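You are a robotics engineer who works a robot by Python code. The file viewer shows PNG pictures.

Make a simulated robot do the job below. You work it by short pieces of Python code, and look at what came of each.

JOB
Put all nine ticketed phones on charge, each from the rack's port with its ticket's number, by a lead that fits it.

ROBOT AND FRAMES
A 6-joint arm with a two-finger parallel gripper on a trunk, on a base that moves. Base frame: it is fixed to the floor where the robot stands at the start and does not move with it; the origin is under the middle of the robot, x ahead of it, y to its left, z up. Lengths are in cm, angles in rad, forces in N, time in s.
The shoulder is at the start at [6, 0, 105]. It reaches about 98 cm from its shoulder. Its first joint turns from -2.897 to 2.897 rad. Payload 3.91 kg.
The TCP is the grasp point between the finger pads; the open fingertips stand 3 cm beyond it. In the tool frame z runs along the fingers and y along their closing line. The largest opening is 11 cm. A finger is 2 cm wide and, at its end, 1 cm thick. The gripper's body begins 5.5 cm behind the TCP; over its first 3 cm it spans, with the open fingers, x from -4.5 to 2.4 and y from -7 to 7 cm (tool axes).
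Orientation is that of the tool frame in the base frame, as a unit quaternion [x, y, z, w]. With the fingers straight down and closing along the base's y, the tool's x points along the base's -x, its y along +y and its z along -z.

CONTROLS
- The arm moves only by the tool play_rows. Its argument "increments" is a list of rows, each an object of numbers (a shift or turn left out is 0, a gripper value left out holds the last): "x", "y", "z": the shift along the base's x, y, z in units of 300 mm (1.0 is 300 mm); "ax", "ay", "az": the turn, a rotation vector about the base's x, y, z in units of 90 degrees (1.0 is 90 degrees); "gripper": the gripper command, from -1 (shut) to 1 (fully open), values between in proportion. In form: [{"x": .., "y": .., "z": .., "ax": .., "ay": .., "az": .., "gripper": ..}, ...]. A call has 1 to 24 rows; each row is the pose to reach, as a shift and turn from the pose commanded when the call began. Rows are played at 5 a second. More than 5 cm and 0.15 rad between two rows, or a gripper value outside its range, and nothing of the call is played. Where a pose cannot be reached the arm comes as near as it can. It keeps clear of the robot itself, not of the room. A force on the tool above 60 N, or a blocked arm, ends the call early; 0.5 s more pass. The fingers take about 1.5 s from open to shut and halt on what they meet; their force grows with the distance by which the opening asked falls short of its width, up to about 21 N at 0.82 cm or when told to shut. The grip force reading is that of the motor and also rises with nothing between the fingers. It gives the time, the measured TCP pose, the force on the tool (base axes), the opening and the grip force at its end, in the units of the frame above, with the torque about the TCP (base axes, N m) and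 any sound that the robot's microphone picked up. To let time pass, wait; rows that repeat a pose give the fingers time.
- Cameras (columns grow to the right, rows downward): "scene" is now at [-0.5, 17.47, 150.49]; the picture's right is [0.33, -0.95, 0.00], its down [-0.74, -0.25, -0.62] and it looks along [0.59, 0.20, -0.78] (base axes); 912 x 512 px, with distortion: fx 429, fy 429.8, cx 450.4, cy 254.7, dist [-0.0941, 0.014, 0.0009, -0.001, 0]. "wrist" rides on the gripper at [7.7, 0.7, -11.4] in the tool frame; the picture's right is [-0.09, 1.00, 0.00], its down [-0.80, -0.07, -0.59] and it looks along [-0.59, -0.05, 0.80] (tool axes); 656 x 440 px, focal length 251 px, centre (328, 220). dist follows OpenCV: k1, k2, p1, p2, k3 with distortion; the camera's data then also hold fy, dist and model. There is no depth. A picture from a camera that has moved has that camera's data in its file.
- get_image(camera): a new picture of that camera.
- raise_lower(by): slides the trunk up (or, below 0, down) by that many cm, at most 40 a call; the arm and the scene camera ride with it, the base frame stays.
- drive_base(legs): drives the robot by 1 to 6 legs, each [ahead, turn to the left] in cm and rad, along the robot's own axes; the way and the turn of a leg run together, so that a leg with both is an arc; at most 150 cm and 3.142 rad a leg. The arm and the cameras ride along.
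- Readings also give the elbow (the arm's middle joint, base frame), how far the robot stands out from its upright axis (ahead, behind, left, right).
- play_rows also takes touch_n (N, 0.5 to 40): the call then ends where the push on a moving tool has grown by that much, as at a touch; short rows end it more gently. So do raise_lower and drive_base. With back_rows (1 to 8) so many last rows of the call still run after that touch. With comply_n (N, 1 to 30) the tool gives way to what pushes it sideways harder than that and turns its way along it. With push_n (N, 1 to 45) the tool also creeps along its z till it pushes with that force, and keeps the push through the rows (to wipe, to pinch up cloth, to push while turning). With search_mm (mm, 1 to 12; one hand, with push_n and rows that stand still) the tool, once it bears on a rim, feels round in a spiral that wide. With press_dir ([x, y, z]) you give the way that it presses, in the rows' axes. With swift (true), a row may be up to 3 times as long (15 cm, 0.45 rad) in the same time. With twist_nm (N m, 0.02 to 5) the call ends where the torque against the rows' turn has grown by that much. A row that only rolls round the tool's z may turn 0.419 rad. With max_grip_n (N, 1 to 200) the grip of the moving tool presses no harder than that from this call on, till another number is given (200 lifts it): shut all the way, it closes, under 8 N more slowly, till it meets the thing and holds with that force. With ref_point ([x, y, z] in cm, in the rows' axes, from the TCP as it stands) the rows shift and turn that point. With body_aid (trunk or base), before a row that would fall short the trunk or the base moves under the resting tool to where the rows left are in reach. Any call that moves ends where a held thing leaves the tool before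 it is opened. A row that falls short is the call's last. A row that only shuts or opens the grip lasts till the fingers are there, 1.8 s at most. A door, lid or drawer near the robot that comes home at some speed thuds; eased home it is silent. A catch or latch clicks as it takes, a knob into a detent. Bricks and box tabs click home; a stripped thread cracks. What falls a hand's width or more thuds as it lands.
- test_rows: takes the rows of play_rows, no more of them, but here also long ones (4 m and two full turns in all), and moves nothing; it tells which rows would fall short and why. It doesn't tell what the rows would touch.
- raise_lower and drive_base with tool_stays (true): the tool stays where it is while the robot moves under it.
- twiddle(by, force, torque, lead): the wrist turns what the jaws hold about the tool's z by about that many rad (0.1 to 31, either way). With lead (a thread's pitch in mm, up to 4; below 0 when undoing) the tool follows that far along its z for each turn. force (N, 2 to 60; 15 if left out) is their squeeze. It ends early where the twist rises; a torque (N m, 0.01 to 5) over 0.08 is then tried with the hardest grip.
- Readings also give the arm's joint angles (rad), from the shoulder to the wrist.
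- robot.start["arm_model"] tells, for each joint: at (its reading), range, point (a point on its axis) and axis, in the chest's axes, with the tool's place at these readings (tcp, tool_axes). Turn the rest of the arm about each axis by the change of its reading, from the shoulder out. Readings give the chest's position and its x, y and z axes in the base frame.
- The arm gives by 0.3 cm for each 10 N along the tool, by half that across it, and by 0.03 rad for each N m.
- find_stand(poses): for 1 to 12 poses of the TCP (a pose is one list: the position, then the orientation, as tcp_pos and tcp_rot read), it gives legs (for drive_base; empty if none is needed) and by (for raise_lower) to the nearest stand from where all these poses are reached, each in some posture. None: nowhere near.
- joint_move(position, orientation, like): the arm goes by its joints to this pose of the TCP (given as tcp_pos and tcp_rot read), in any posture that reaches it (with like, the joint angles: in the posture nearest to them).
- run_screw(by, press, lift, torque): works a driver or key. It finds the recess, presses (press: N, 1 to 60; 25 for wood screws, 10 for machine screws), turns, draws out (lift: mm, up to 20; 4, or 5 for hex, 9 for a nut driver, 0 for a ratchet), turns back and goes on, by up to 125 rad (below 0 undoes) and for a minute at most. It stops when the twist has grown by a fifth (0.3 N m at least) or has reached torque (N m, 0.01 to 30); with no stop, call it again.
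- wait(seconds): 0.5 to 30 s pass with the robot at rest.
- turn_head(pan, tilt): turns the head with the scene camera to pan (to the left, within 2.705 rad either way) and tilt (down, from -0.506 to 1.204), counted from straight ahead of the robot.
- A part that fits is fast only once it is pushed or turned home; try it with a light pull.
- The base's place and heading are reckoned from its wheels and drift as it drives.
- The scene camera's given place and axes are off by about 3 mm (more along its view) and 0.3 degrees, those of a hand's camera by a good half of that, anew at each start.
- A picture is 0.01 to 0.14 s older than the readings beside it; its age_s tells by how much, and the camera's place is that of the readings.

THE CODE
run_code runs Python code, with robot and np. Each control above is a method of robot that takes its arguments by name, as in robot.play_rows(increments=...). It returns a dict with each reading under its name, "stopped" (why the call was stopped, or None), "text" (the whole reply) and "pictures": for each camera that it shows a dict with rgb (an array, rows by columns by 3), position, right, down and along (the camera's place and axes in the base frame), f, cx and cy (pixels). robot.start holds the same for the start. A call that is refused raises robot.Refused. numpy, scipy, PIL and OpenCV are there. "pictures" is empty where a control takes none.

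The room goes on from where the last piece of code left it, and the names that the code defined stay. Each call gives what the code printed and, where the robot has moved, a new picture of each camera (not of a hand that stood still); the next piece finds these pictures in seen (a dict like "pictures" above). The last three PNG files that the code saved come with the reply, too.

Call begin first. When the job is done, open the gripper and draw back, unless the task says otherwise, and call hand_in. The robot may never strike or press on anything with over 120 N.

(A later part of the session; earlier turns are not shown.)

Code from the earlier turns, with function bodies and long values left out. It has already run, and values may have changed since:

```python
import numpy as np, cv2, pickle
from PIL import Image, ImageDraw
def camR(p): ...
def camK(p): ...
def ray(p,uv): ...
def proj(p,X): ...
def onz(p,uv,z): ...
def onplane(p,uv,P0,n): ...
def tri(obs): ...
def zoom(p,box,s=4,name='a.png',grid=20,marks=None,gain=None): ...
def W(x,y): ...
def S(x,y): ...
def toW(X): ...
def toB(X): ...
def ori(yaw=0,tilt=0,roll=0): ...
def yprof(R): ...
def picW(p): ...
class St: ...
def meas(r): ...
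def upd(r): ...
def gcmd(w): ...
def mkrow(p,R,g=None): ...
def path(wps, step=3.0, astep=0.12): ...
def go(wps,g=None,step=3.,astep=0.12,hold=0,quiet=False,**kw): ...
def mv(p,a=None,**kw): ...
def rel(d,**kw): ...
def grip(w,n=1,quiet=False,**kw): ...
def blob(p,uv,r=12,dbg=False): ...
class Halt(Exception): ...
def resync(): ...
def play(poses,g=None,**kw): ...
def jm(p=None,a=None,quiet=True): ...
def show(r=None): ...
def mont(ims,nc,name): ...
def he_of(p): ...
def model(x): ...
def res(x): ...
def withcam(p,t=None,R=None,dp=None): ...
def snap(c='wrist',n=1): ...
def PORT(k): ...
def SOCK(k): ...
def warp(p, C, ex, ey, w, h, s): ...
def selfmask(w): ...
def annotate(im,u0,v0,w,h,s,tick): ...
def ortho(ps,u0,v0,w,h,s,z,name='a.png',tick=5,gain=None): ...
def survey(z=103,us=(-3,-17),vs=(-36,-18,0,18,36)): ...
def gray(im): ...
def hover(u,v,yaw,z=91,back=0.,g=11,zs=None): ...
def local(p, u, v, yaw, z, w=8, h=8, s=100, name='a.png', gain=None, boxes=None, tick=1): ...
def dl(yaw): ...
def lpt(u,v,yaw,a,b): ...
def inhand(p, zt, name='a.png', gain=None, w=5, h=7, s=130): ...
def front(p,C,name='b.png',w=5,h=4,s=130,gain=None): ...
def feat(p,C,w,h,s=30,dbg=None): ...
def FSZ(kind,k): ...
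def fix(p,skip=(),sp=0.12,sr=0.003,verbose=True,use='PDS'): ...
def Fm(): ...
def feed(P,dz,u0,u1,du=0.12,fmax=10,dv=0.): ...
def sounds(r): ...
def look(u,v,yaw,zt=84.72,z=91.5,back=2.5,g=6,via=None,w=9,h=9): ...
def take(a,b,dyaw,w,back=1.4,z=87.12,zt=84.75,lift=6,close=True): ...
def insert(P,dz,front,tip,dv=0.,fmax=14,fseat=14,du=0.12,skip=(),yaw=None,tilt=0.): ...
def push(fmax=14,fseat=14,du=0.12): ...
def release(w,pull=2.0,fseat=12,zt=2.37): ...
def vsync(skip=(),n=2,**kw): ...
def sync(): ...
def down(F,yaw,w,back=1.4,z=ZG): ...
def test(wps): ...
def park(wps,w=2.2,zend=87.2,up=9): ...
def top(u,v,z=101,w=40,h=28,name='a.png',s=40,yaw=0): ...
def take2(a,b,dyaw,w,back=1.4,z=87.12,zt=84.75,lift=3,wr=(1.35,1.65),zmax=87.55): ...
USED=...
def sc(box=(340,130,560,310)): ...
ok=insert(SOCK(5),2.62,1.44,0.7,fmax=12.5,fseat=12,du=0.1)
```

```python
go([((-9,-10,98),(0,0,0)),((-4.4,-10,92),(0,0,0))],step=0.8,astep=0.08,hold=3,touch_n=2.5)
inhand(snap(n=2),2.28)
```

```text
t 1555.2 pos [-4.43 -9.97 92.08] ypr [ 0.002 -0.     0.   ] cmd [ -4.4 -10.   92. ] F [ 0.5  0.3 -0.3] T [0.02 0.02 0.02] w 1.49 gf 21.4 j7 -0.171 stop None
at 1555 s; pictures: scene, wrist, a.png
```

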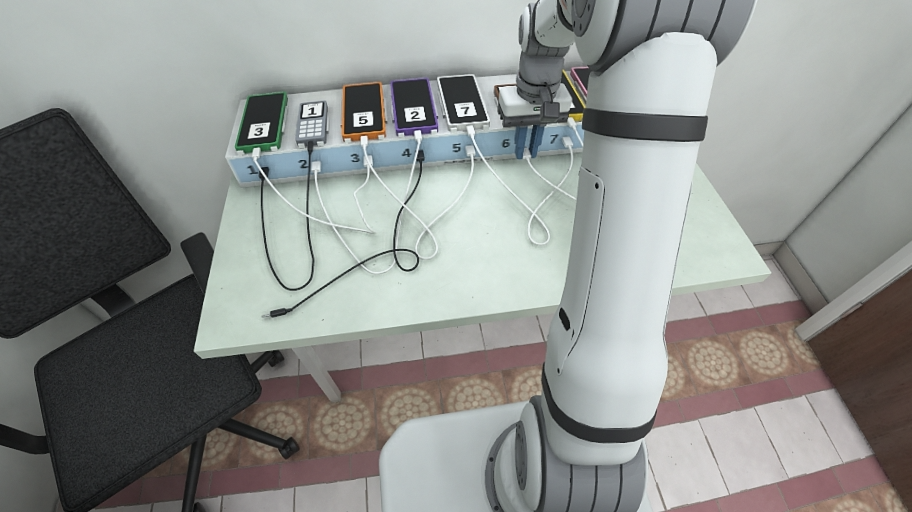

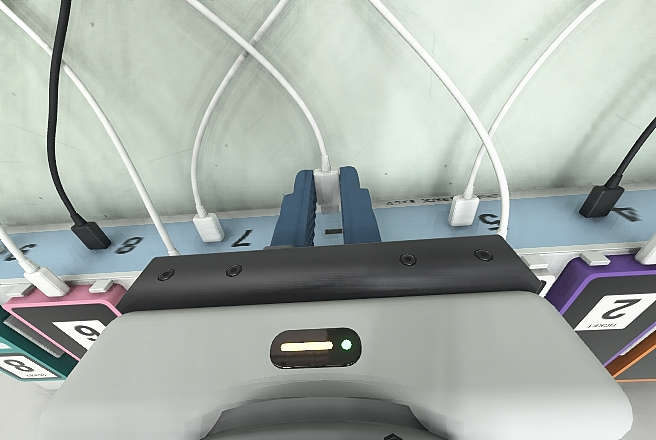

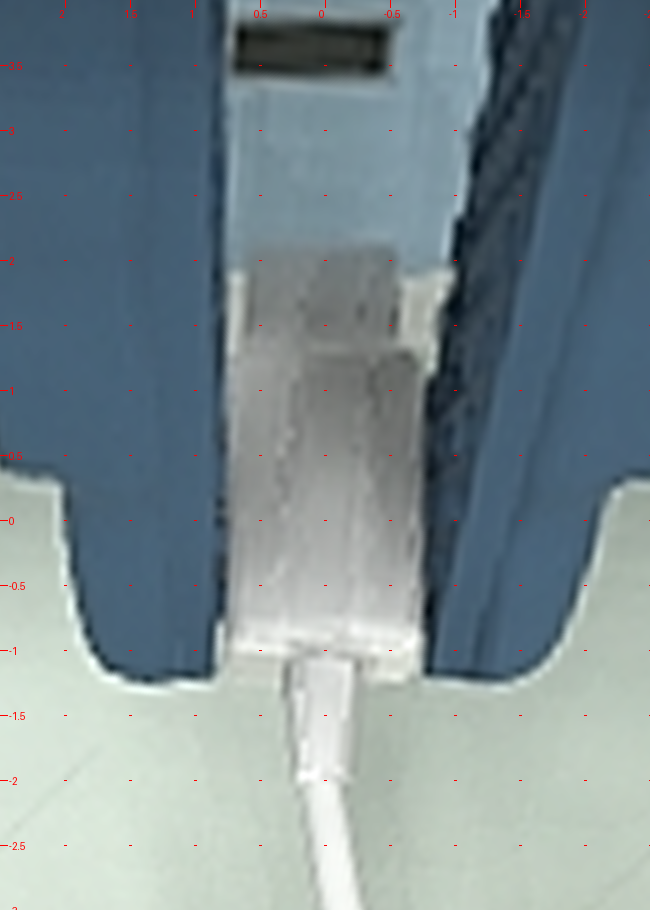

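```python
ok=insert(PORT(6),2.62,1.38,0.95,fseat=13)
print(ok)
```

```text
fix [-0.025 -0.078 -0.001] [ 0.003  0.    -0.001] D5(0.1,0.1) P6(-1.5,-0.1) D7(0.2,-0.0)
fix [-0.049  0.08   0.04 ] [ 0.004  0.    -0.002] D5(0.2,0.2) P6(-0.1,-0.1) D7(0.2,-0.3) D8(-0.1,0.1)
gap 1.08 meas 0.96 F [ 0.2  0.2 -0.1] dv 0.00 dz 2.62 w 1.49
gap 0.96 meas 0.92 F [-1.1  0.1  1.8] dv 0.00 dz 2.62 w 1.49
gap 0.84 meas 0.92 F [-1.7  0.3  1. ] dv 0.00 dz 2.65 w 1.49
gap 0.72 meas 0.74 F [-2.5  0.1  0.9] dv 0.00 dz 2.67 w 1.49
gap 0.60 meas 0.68 F [-3.9  0.7  0.7] dv 0.00 dz 2.69 w 1.49
gap 0.48 meas 0.52 F [-5.8 -0.4  0.7] dv 0.01 dz 2.70 w 1.49
gap 0.36 meas 0.47 F [-6.8  0.5  0.6] dv 0.01 dz 2.70 w 1.49
gap 0.24 meas 0.36 F [-8.8  1.6  0.5] dv 0.01 dz 2.70 w 1.49
gap 0.12 meas 0.32 F [-9.8 -0.8  0.2] dv 0.03 dz 2.70 w 1.49
gap -0.00 meas 0.42 F [-11.8  -0.5   0.6] dv 0.02 dz 2.70 w 1.49
gap -0.12 meas 0.02 F [-8.9 -0.1  0.7] dv 0.02 dz 2.70 w 1.49 heard: snap
gap -0.24 meas -0.01 F [-9.   1.3  1. ] dv 0.02 dz 2.71 w 1.49
gap -0.36 meas -0.07 F [-9.4 -0.7  1.2] dv 0.03 dz 2.73 w 1.49
gap -0.48 meas -0.15 F [-12.8  -0.7   2. ] dv 0.02 dz 2.75 w 1.49
True
at 1570 s; pictures: scene, wrist
```

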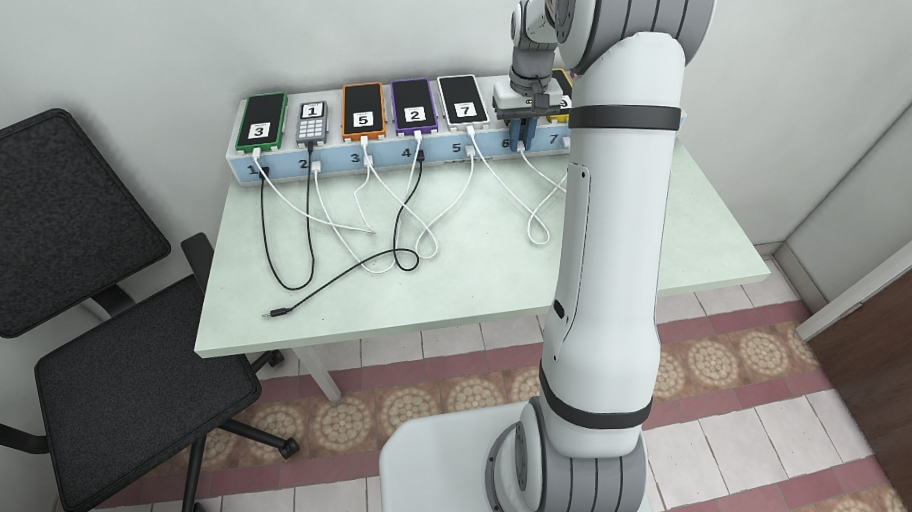

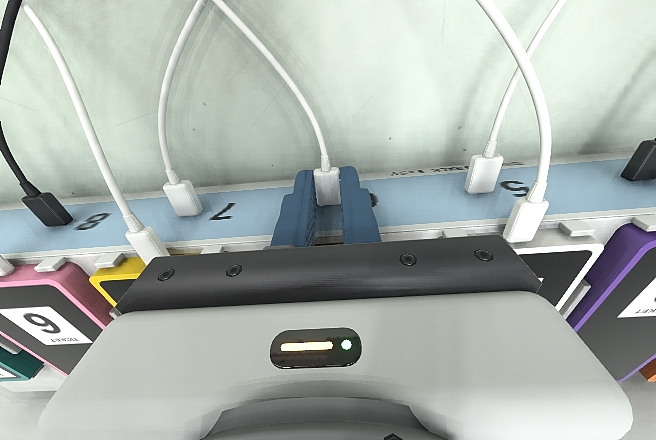

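```python
release(2.7); USED.append(('P',6))
mv((-10,-4,104),quiet=True); sync()
look(-28.2,34.3,1.68,zt=84.8,via=[((-24,25,104),(1.2,0,0))])
```

```text
pull test held: True -0.33/-0.15/-10.2 -0.18/-0.13/-5.9 -0.03/-0.13/-2.9 0.02/-0.12/-0.8 0.07/-0.11/-0.8 0.12/-0.11/-1.0 0.17/-0.10/2.1 0.07/-0.11/-0.2 -0.03/-0.12/-3.5 -0.13/-0.13/-6.3 -0.23/-0.13/-8.1 -0.33/-0.15/-10.1 -0.43/-0.15/-12.7 -0.31/-0.15/-10.7 -0.19/-0.14/-8.0 -0.07/-0.13/-3.3 -0.01/-0.13/-2.6 0.05/-0.12/-0.8
t 1590.1 pos [ -2.11  -9.96 102.86] ypr [-0.006 -0.005 -0.003] cmd [ -2.35  -9.98 103.  ] F [-0.4  0.7 -0.2] T [ 0.01  0.   -0.01] w 2.7 gf 0.0 j7 -0.155 stop None
at 1597 s; pictures: scene, wrist, b.png, a.png
```

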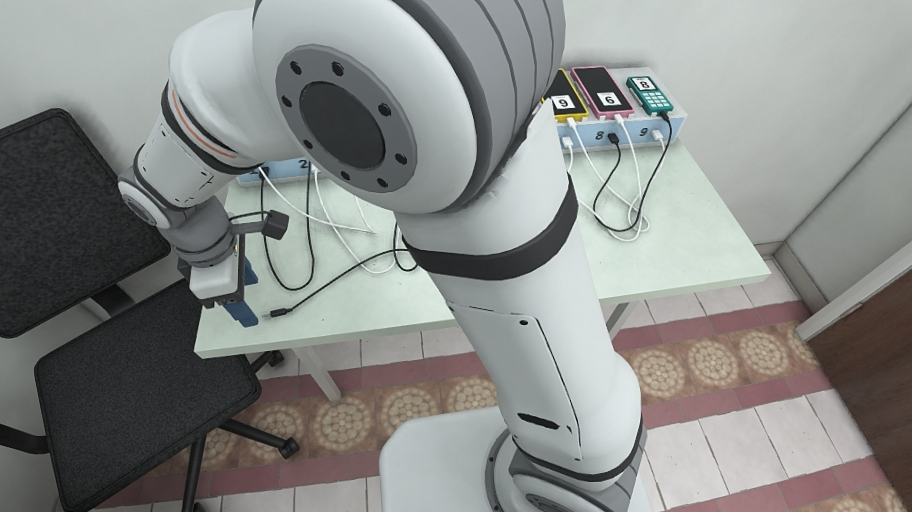

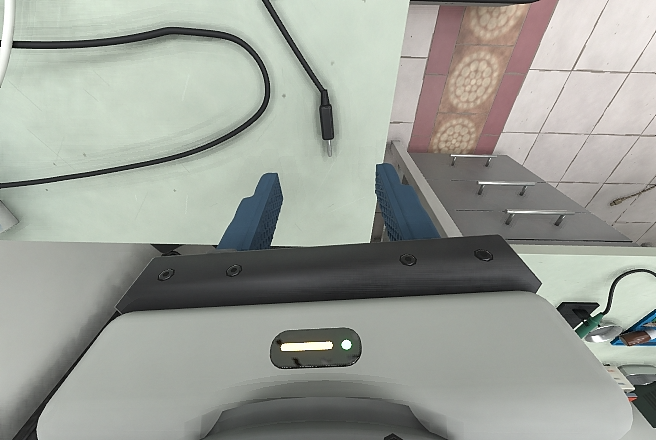

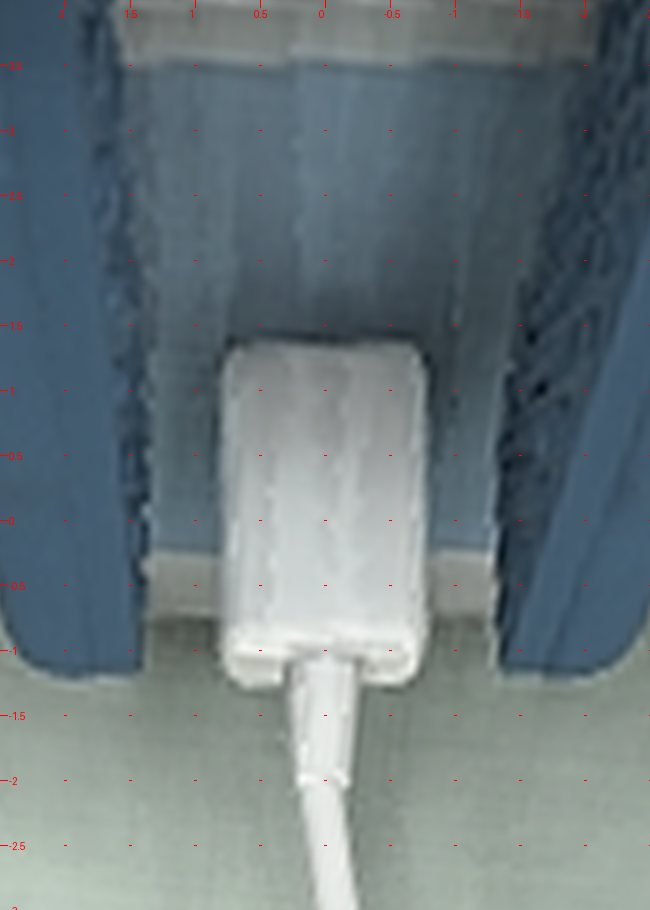

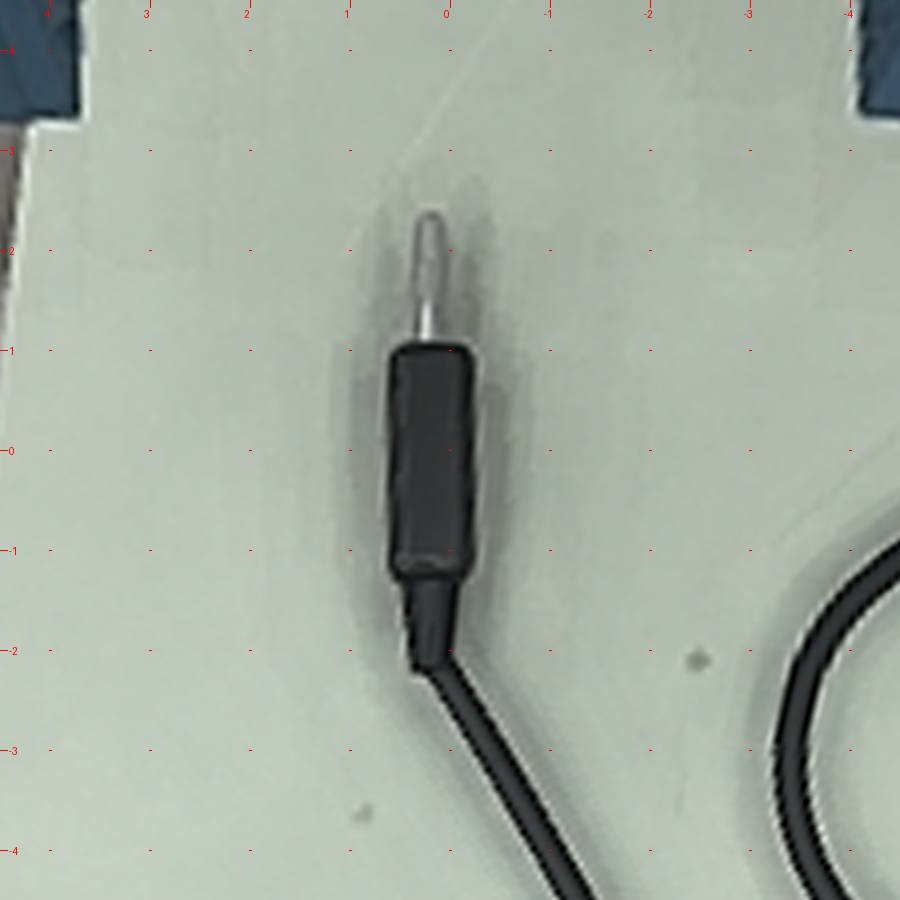

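```python
take2(1.08,0.2,0.0,2.2,back=1.62,z=87.12,zt=84.83,lift=4,wr=(0.65,0.95))
go([((-23,28,100),(1.4,0,0)),((-17,14,108),(0.7,0,0)),((-14,0,107),(0.1,0,0))],step=1.0,astep=0.08,hold=3,touch_n=2.5)
```

```text
t 1601.2 pos [-28.21  33.63  87.02] ypr [ 1.683  0.003 -0.001] cmd [-28.34  33.74  87.12] F [ 0.  -0.1 -0.2] T [-0.02  0.01 -0.01] w 2.18 gf 0.0 j7 -0.787 stop None
t 1602.5 pos [-28.2   33.64  87.  ] ypr [ 1.683  0.003 -0.001] cmd [-28.34  33.74  87.12] F [ 0.  -0.1 -0.3] T [ 0.01  0.01 -0.01] w 0.81 gf 21.3 j7 -0.787 stop None
t 1622.3 pos [-14.01   0.01 106.99] ypr [0.104 0.003 0.001] cmd [-14.   0. 107.] F [ 0.4 -0.1  0. ] T [ 0.   -0.01  0.01] w 0.81 gf 20.3 j7 -0.08 stop None
at 1622 s; pictures: scene, wrist, a.png
```

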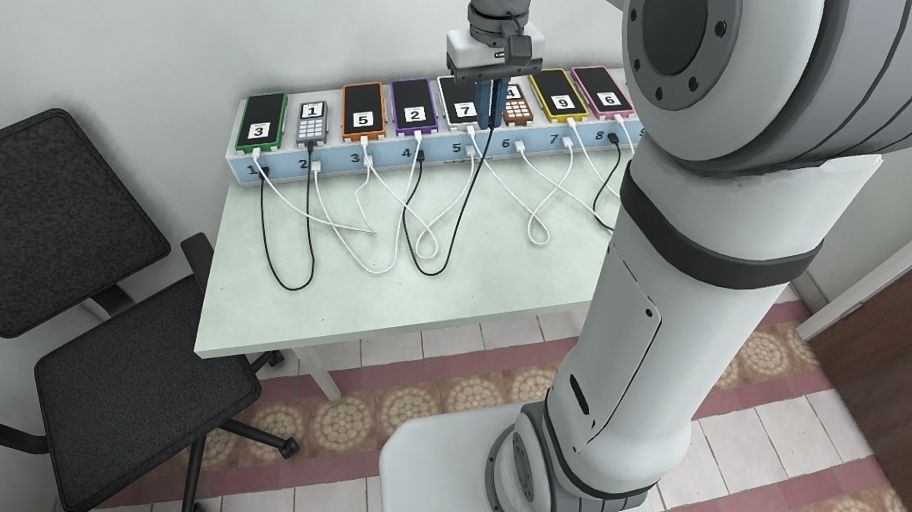

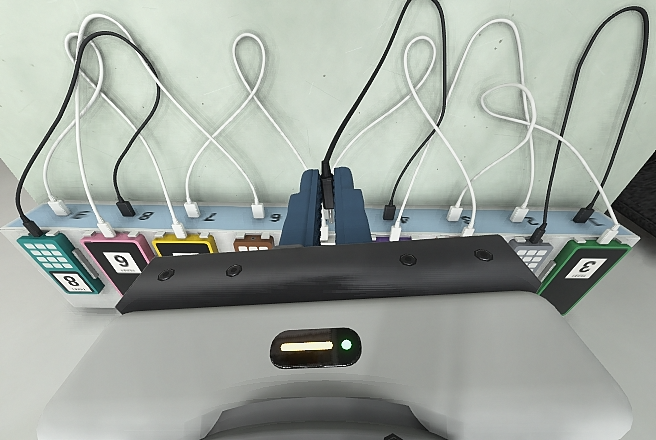

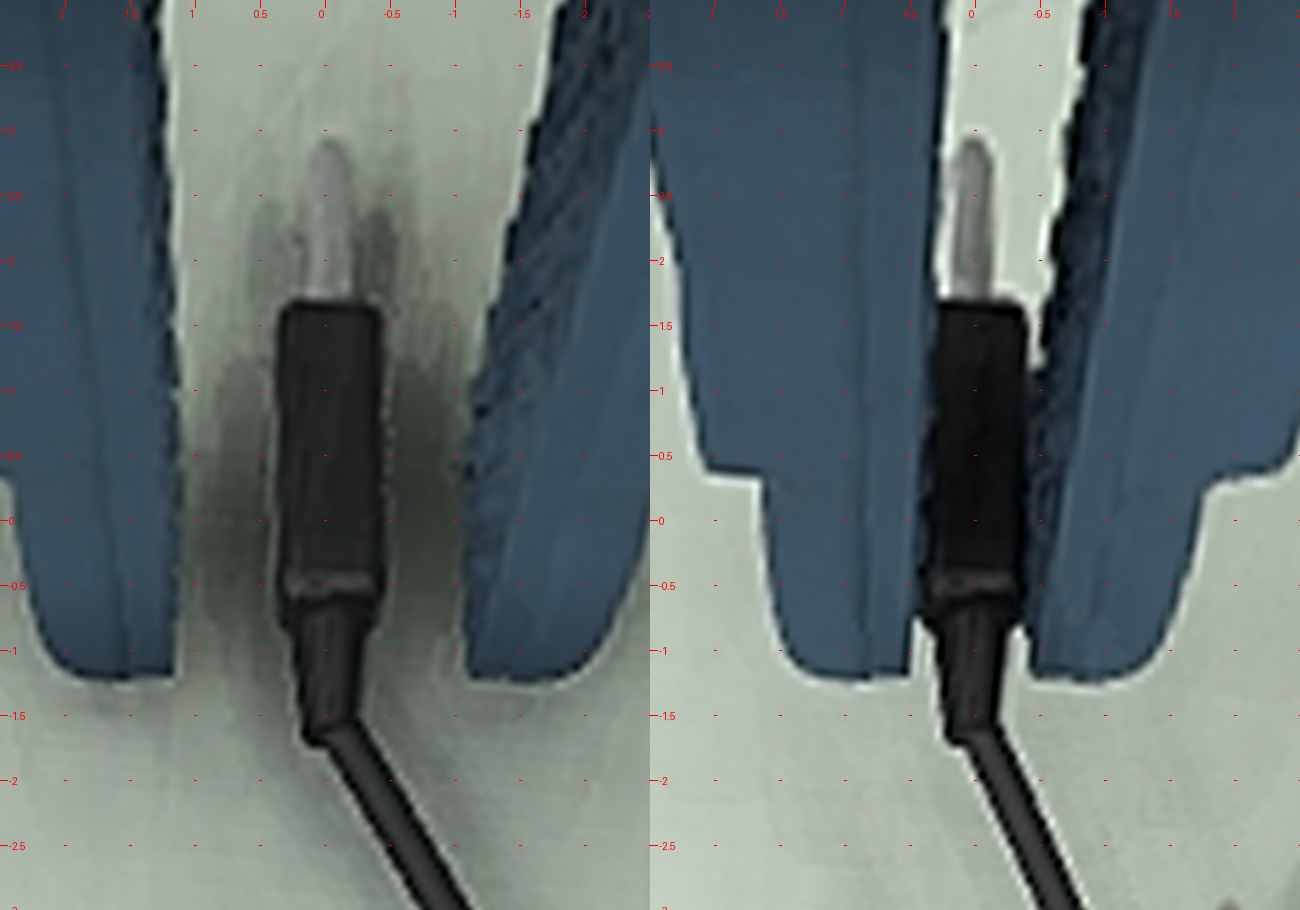

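```python
go([((-9,-9,101),(0,0,0)),((-4.7,-10,96),(0,0,0))],step=0.8,astep=0.08,hold=3,touch_n=2.5)
inhand(snap(n=2),2.25,'c.png')
ok=insert(SOCK(6),2.68,1.66,1.4,fmax=12.5,fseat=12,du=0.11)
print(ok)
```

```text
t 1631.1 pos [ -4.65 -10.    95.88] ypr [-0.004 -0.001 -0.002] cmd [ -4.7 -10.   96. ] F [ 0.1  0.  -0.2] T [ 0.03 -0.02 -0.05] w 0.81 gf 20.5 j7 -0.168 stop None
fix [ 0.008 -0.004 -0.075] [0.    0.    0.001] S6(-0.1,-0.0) D7(0.1,-0.1) D8(-0.0,0.1)
fix [-0.024 -0.011  0.001] [-0.002  0.001  0.   ] S6(-0.0,0.0) D7(0.1,-0.2) D8(-0.1,0.1)
gap 1.54 meas 1.43 F [-0.2  0.3 -0. ] dv 0.00 dz 2.68 w 0.81
gap 1.43 meas 1.43 F [-0.1  0.2 -0.3] dv 0.00 dz 2.68 w 0.81
gap 1.32 meas 1.39 F [-0.1 -0.  -0.5] dv 0.00 dz 2.68 w 0.81
gap 1.21 meas 1.07 F [-0.6  0.1 -0.9] dv 0.00 dz 2.68 w 0.81
gap 1.10 meas 1.16 F [-1.8  0.2 -1.1] dv 0.00 dz 2.66 w 0.81
gap 0.99 meas 1.11 F [-2.2  0.3 -0.9] dv 0.00 dz 2.64 w 0.81
gap 0.88 meas 0.93 F [-3.1  0.3 -0.8] dv 0.00 dz 2.63 w 0.81
gap 0.77 meas 0.89 F [-3.4  0.6 -1. ] dv 0.00 dz 2.61 w 0.81
gap 0.66 meas 0.64 F [-2.6  0.4 -0.8] dv 0.00 dz 2.60 w 0.81
gap 0.55 meas 0.67 F [-3.8  0.8  0. ] dv 0.00 dz 2.58 w 0.81
gap 0.44 meas 0.61 F [-5.3 -0.1  0.6] dv 0.01 dz 2.58 w 0.81
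gap 0.33 meas 0.36 F [-6.9  1.   0.9] dv 0.01 dz 2.58 w 0.81
gap 0.22 meas 0.33 F [-7.9  0.9  0.9] dv 0.02 dz 2.60 w 0.81
gap 0.11 meas 0.33 F [-9.3  0.9 -0.4] dv 0.03 dz 2.62 w 0.81
gap 0.00 meas 0.29 F [-10.4  -0.7   0.6] dv 0.04 dz 2.62 w 0.81
gap -0.11 meas 0.14 F [-8.  -0.4 -1. ] dv 0.04 dz 2.62 w 0.81 heard: snap
gap -0.22 meas 0.07 F [-7.9  0.7 -0.5] dv 0.04 dz 2.60 w 0.81
gap -0.33 meas -0.01 F [-9.5  1.5 -0.6] dv 0.04 dz 2.60 w 0.81
gap -0.44 meas -0.01 F [-12.    0.5  -0.3] dv 0.06 dz 2.60 w 0.81
True
at 1651 s; pictures: scene, wrist, c.png
```

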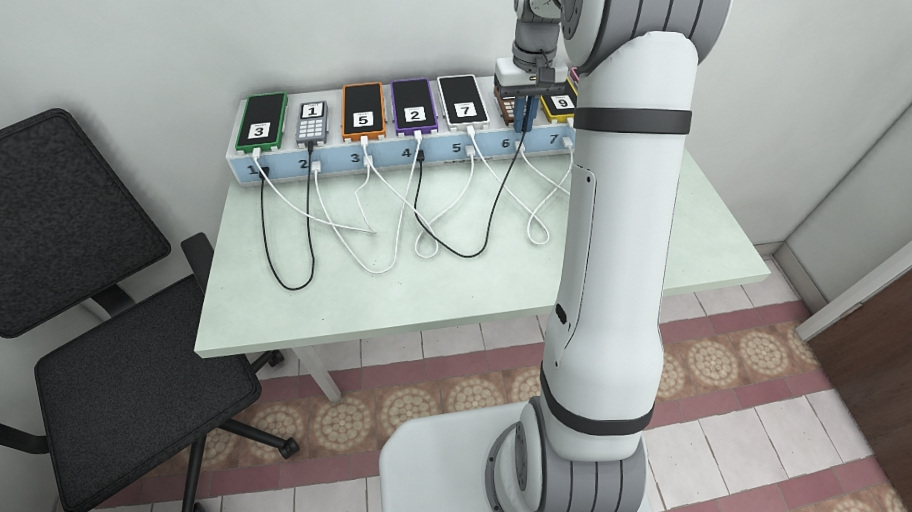

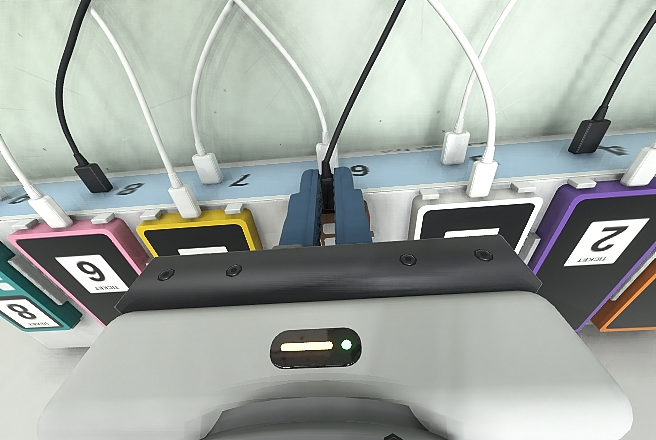

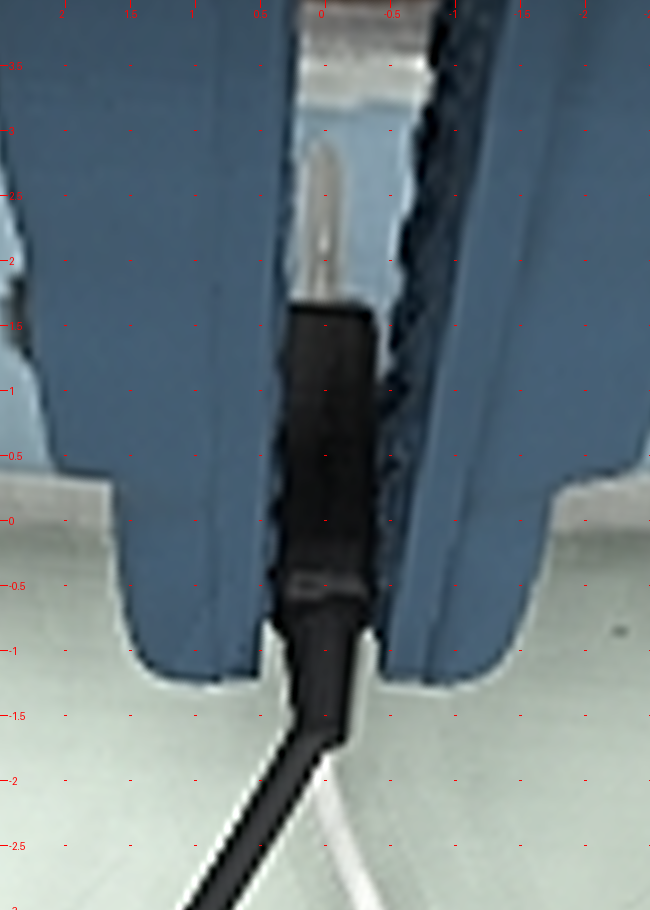

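```python
release(1.9,fseat=10,zt=2.22); USED.append(('S',6))
mv((-6,-10,105),quiet=True); sync()
CH={}
for k in range(9,0,-1):
    v=PORT(k)[1]
    mv((1.0,v,103.5),(0,0,0),g=11,hold=4,quiet=True,step=3)
    CH[k]=snap(n=2)
ims=[Image.fromarray(CH[k]['rgb']).crop((258,60,398,240)).resize((490,630),Image.BICUBIC).rotate(180) for k in range(1,10)]
mont(ims[:5],5,'a.png'); mont(ims[5:],4,'c.png')
print(sorted(USED))
```

```text
pull test held: True -0.29/0.00/-8.9 -0.14/0.01/-3.8 -0.09/0.01/-3.6 -0.04/0.02/-1.5 0.01/0.02/-0.9 0.06/0.11/0.4 0.11/0.10/-0.1 0.16/0.13/2.0 0.06/0.12/-0.3 -0.04/0.05/-2.1 -0.14/0.04/-3.6 -0.24/0.06/-7.0 -0.34/0.06/-9.2 -0.44/0.05/-12.1 -0.32/0.06/-9.6 -0.20/0.06/-6.5 -0.08/0.07/-3.9 -0.02/0.08/-0.8
t 1669.8 pos [ -2.11 -10.11 103.  ] ypr [-0.002 -0.     0.   ] cmd [ -2.13  -9.94 103.  ] F [ 0.  -0.5  0.3] T [0.03 0.02 0.  ] w 1.92 gf 0.0 j7 -0.161 stop None
[('P', 1), ('P', 2), ('P', 3), ('P', 4), ('P', 5), ('P', 6), ('P', 7), ('P', 8), ('P', 9), ('S', 1), ('S', 2), ('S', 3), ('S', 4), ('S', 5), ('S', 6), ('S', 7), ('S', 8), ('S', 9)]
at 1688 s; pictures: scene, wrist, b.png, c.png
```

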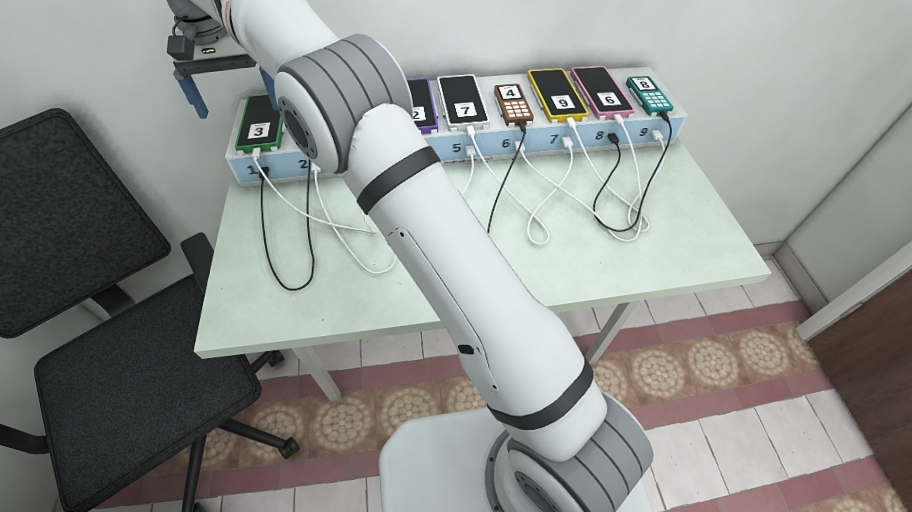

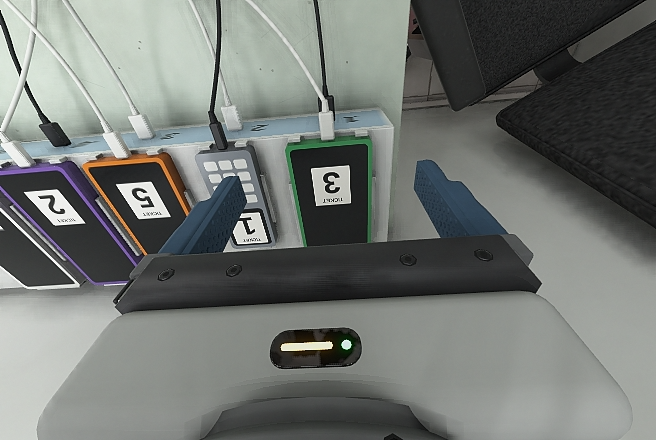

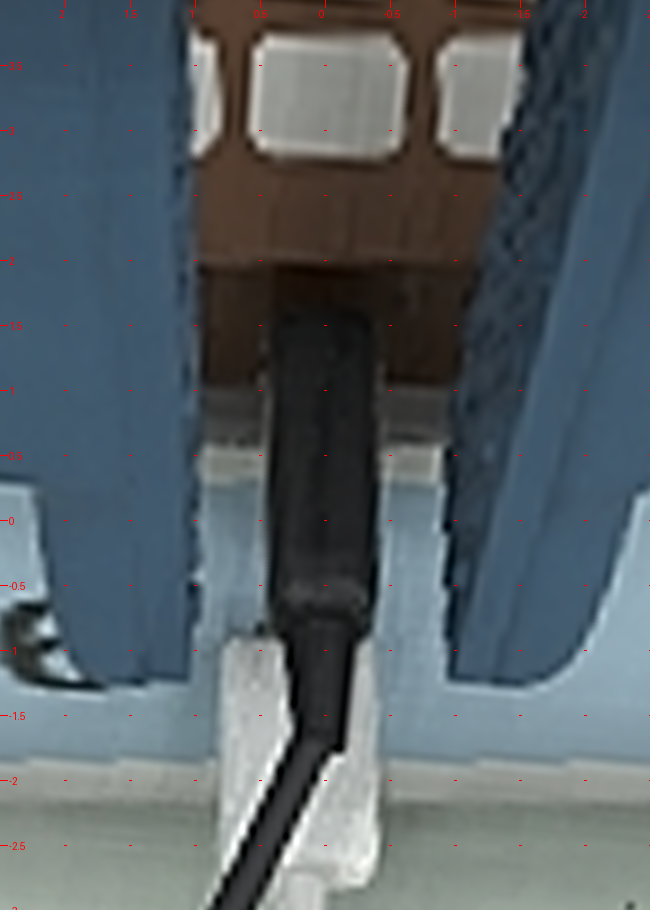

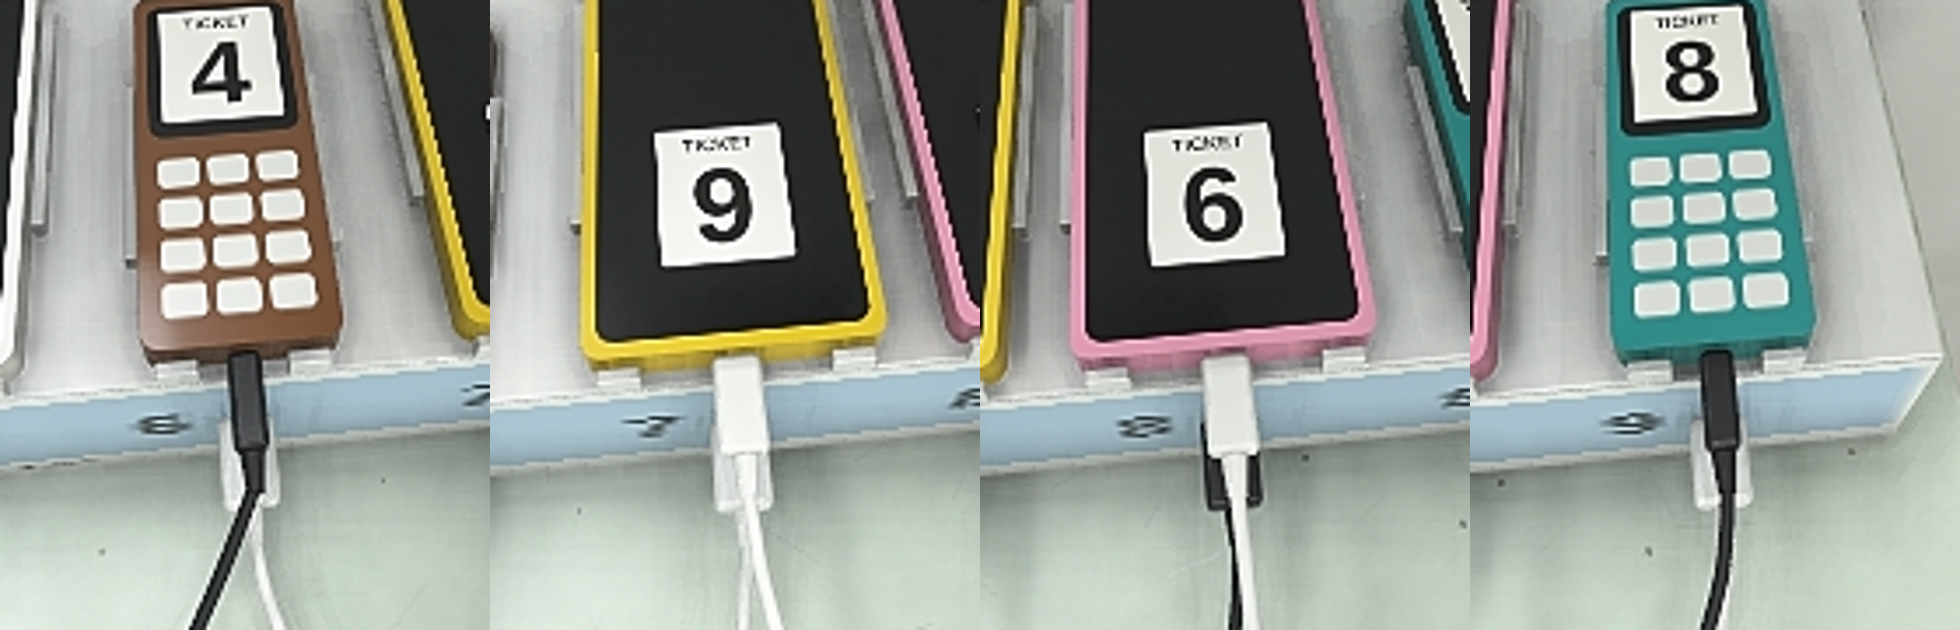

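```python
mont(ims[:5],5,'a.png')
pim=[]
for k in range(1,10):
    j=k+1 if k<9 else 8
    c=(178,50,278,190) if k>1 else None
mv((-12,36,106),quiet=True)
PS=[]
for v in (33,14,-5,-24,-34):
    mv((-11,v,106),(0,0,0),g=11,hold=4,quiet=True,step=3); PS.append(snap(n=2))
mont([Image.fromarray(p['rgb']).crop((120,0,540,290)).resize((840,580),Image.BICUBIC).rotate(180) for p in (PS[0],PS[1],PS[2],PS[4])],2,'b.png')
mv((-19,-29,108),hold=4,quiet=True); q=snap(n=2)
Image.fromarray(q['rgb']).crop((170,0,560,290)).resize((1365,1015),Image.BICUBIC).rotate(180).save('c.png')
```

```text
at 1701 s; pictures: scene, wrist, b.png, c.png
```

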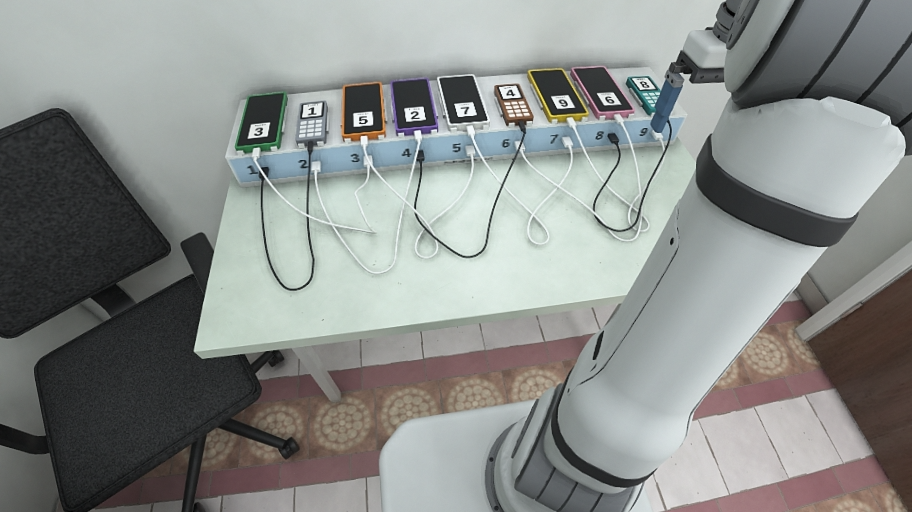

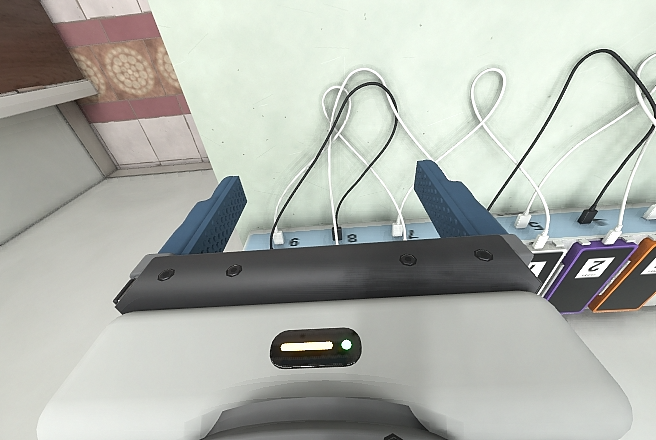

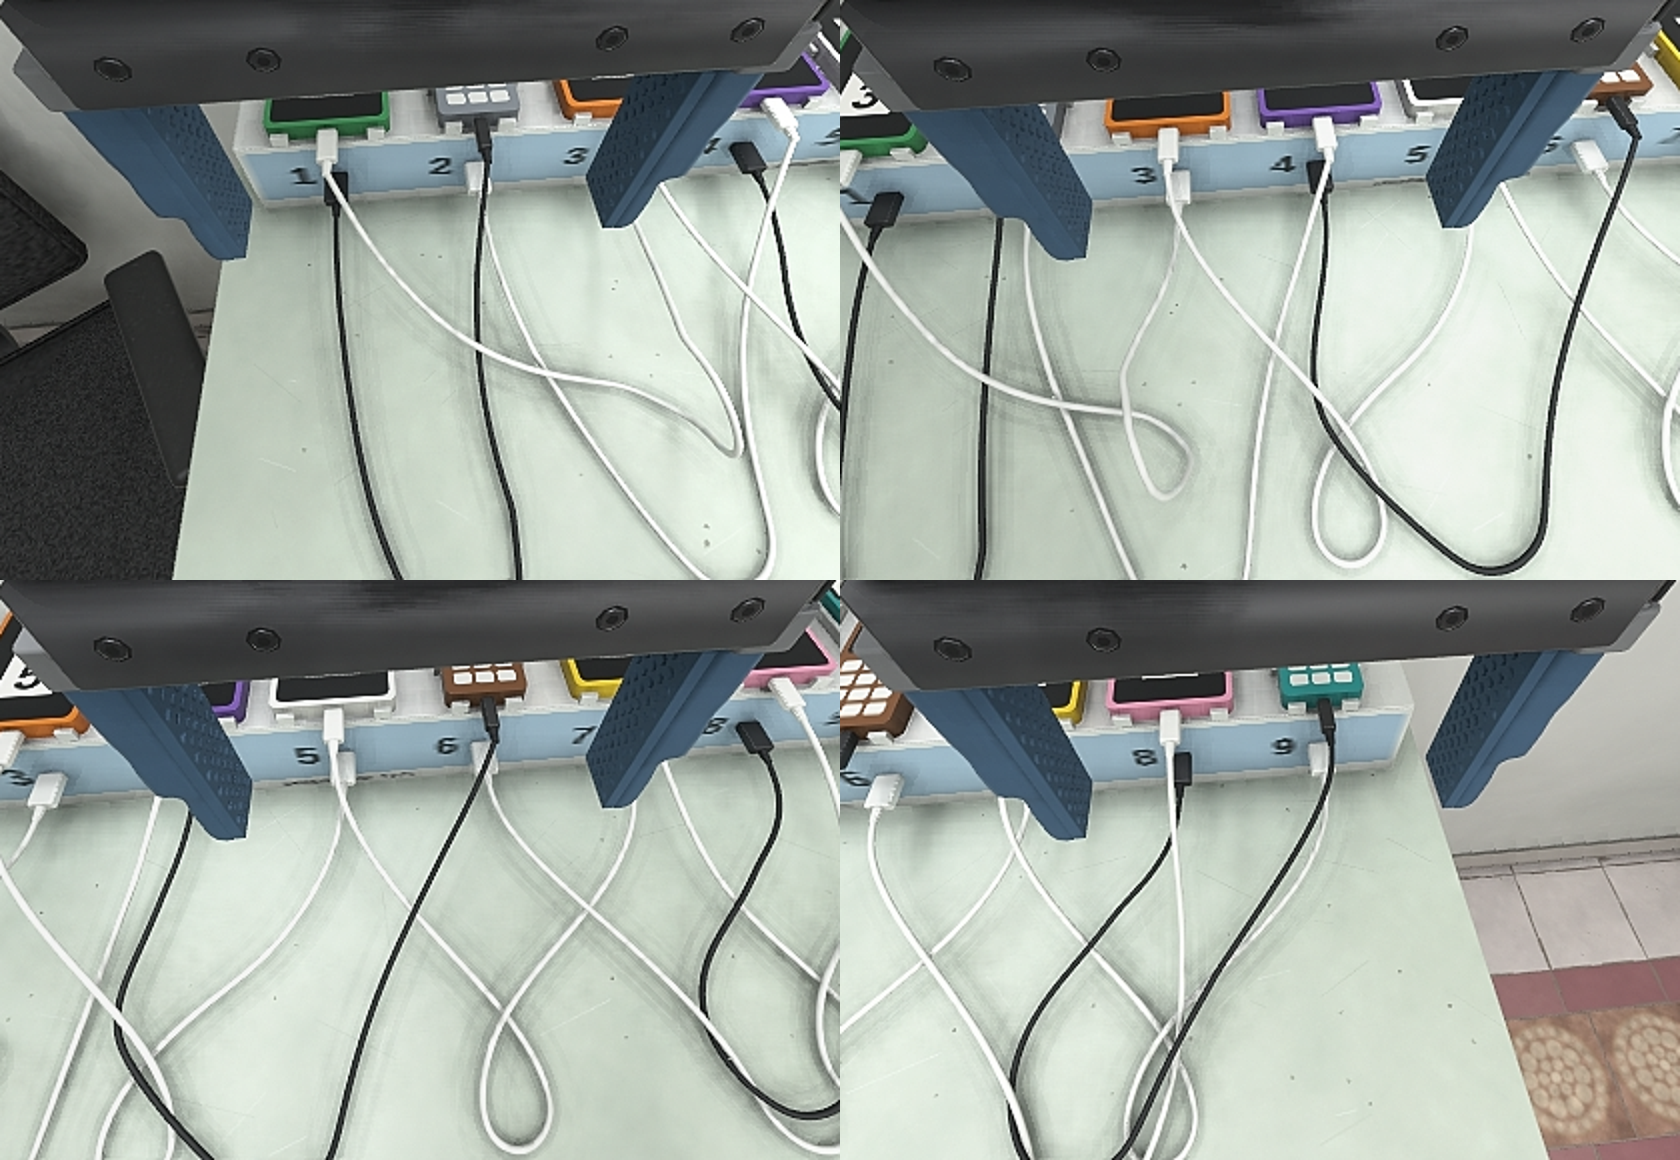

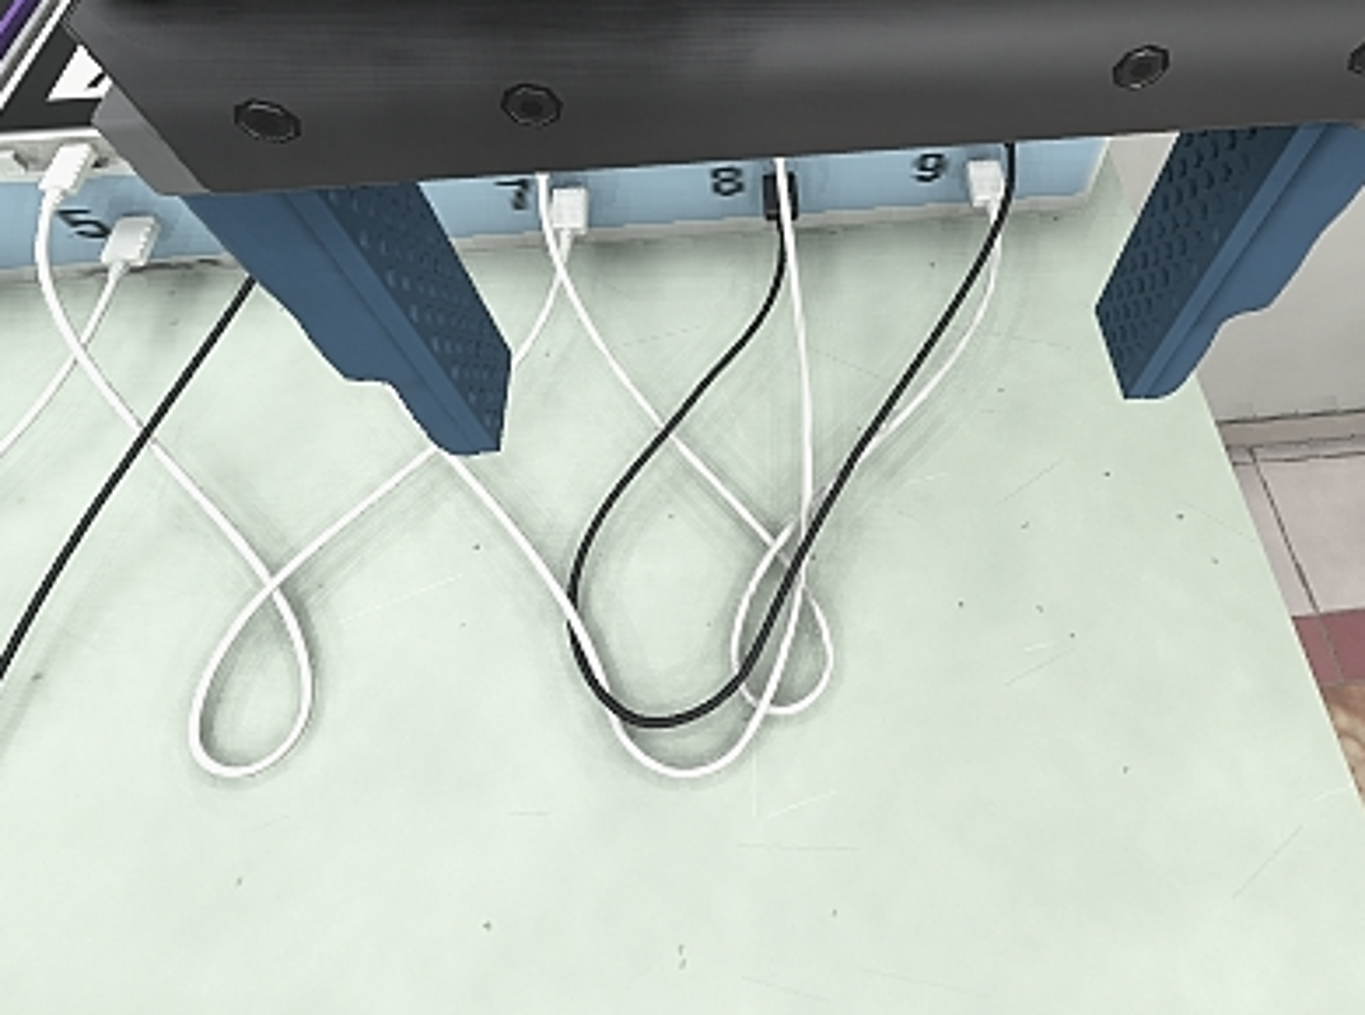

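```python
mont([i.resize((392,504)) for i in ims[:5]],3,'a.png')
def proj(p,X):
    X=np.asarray(X,float)
    return X
# ports seen at a slant from the neighbouring slot's view
pi=[]
for k in range(1,10):
    if k>1: im=Image.fromarray(CH[k-1]['rgb']).crop((185,85,275,165))
    else: im=Image.fromarray(CH[2]['rgb']).crop((375,70,465,150))
    pi.append(im.resize((450,400),Image.BICUBIC).rotate(180))
mont(pi,3,'b.png')
mv((-22,-30,116),(0,0,0),g=11,hold=3)
r=robot.wait(seconds=3); print(r['text'][:300])
```

```text
t 1701.9 pos [-22.04 -29.92 115.91] ypr [-0.002 -0.004  0.001] cmd [-22. -30. 116.] F [-0.1 -0.   0.4] T [0.01 0.02 0.03] w 11.0 gf 0.1 j7 -0.7 stop None
time: 1704.9
tcp_pos: [75.26, -0.75, 115.89]
tcp_rot: [-0.304, 0.953, 0.0, -0.002]
force: [-1.4, 0.2, -0.3]
mean force: [0.1, 0.03, 0.07]
torque: [-0.02, -0.01, 0.0]
grip_width: 11.0
gripper_force: 0.0
joint angles: [0.7, 0.099, 0.0, 1.545, 0.0, 1.501, -0.698]
elbow: [38.43, 2.34, 135.47]
trunk trav
at 1705 s; pictures: scene, wrist, a.png, b.png
```

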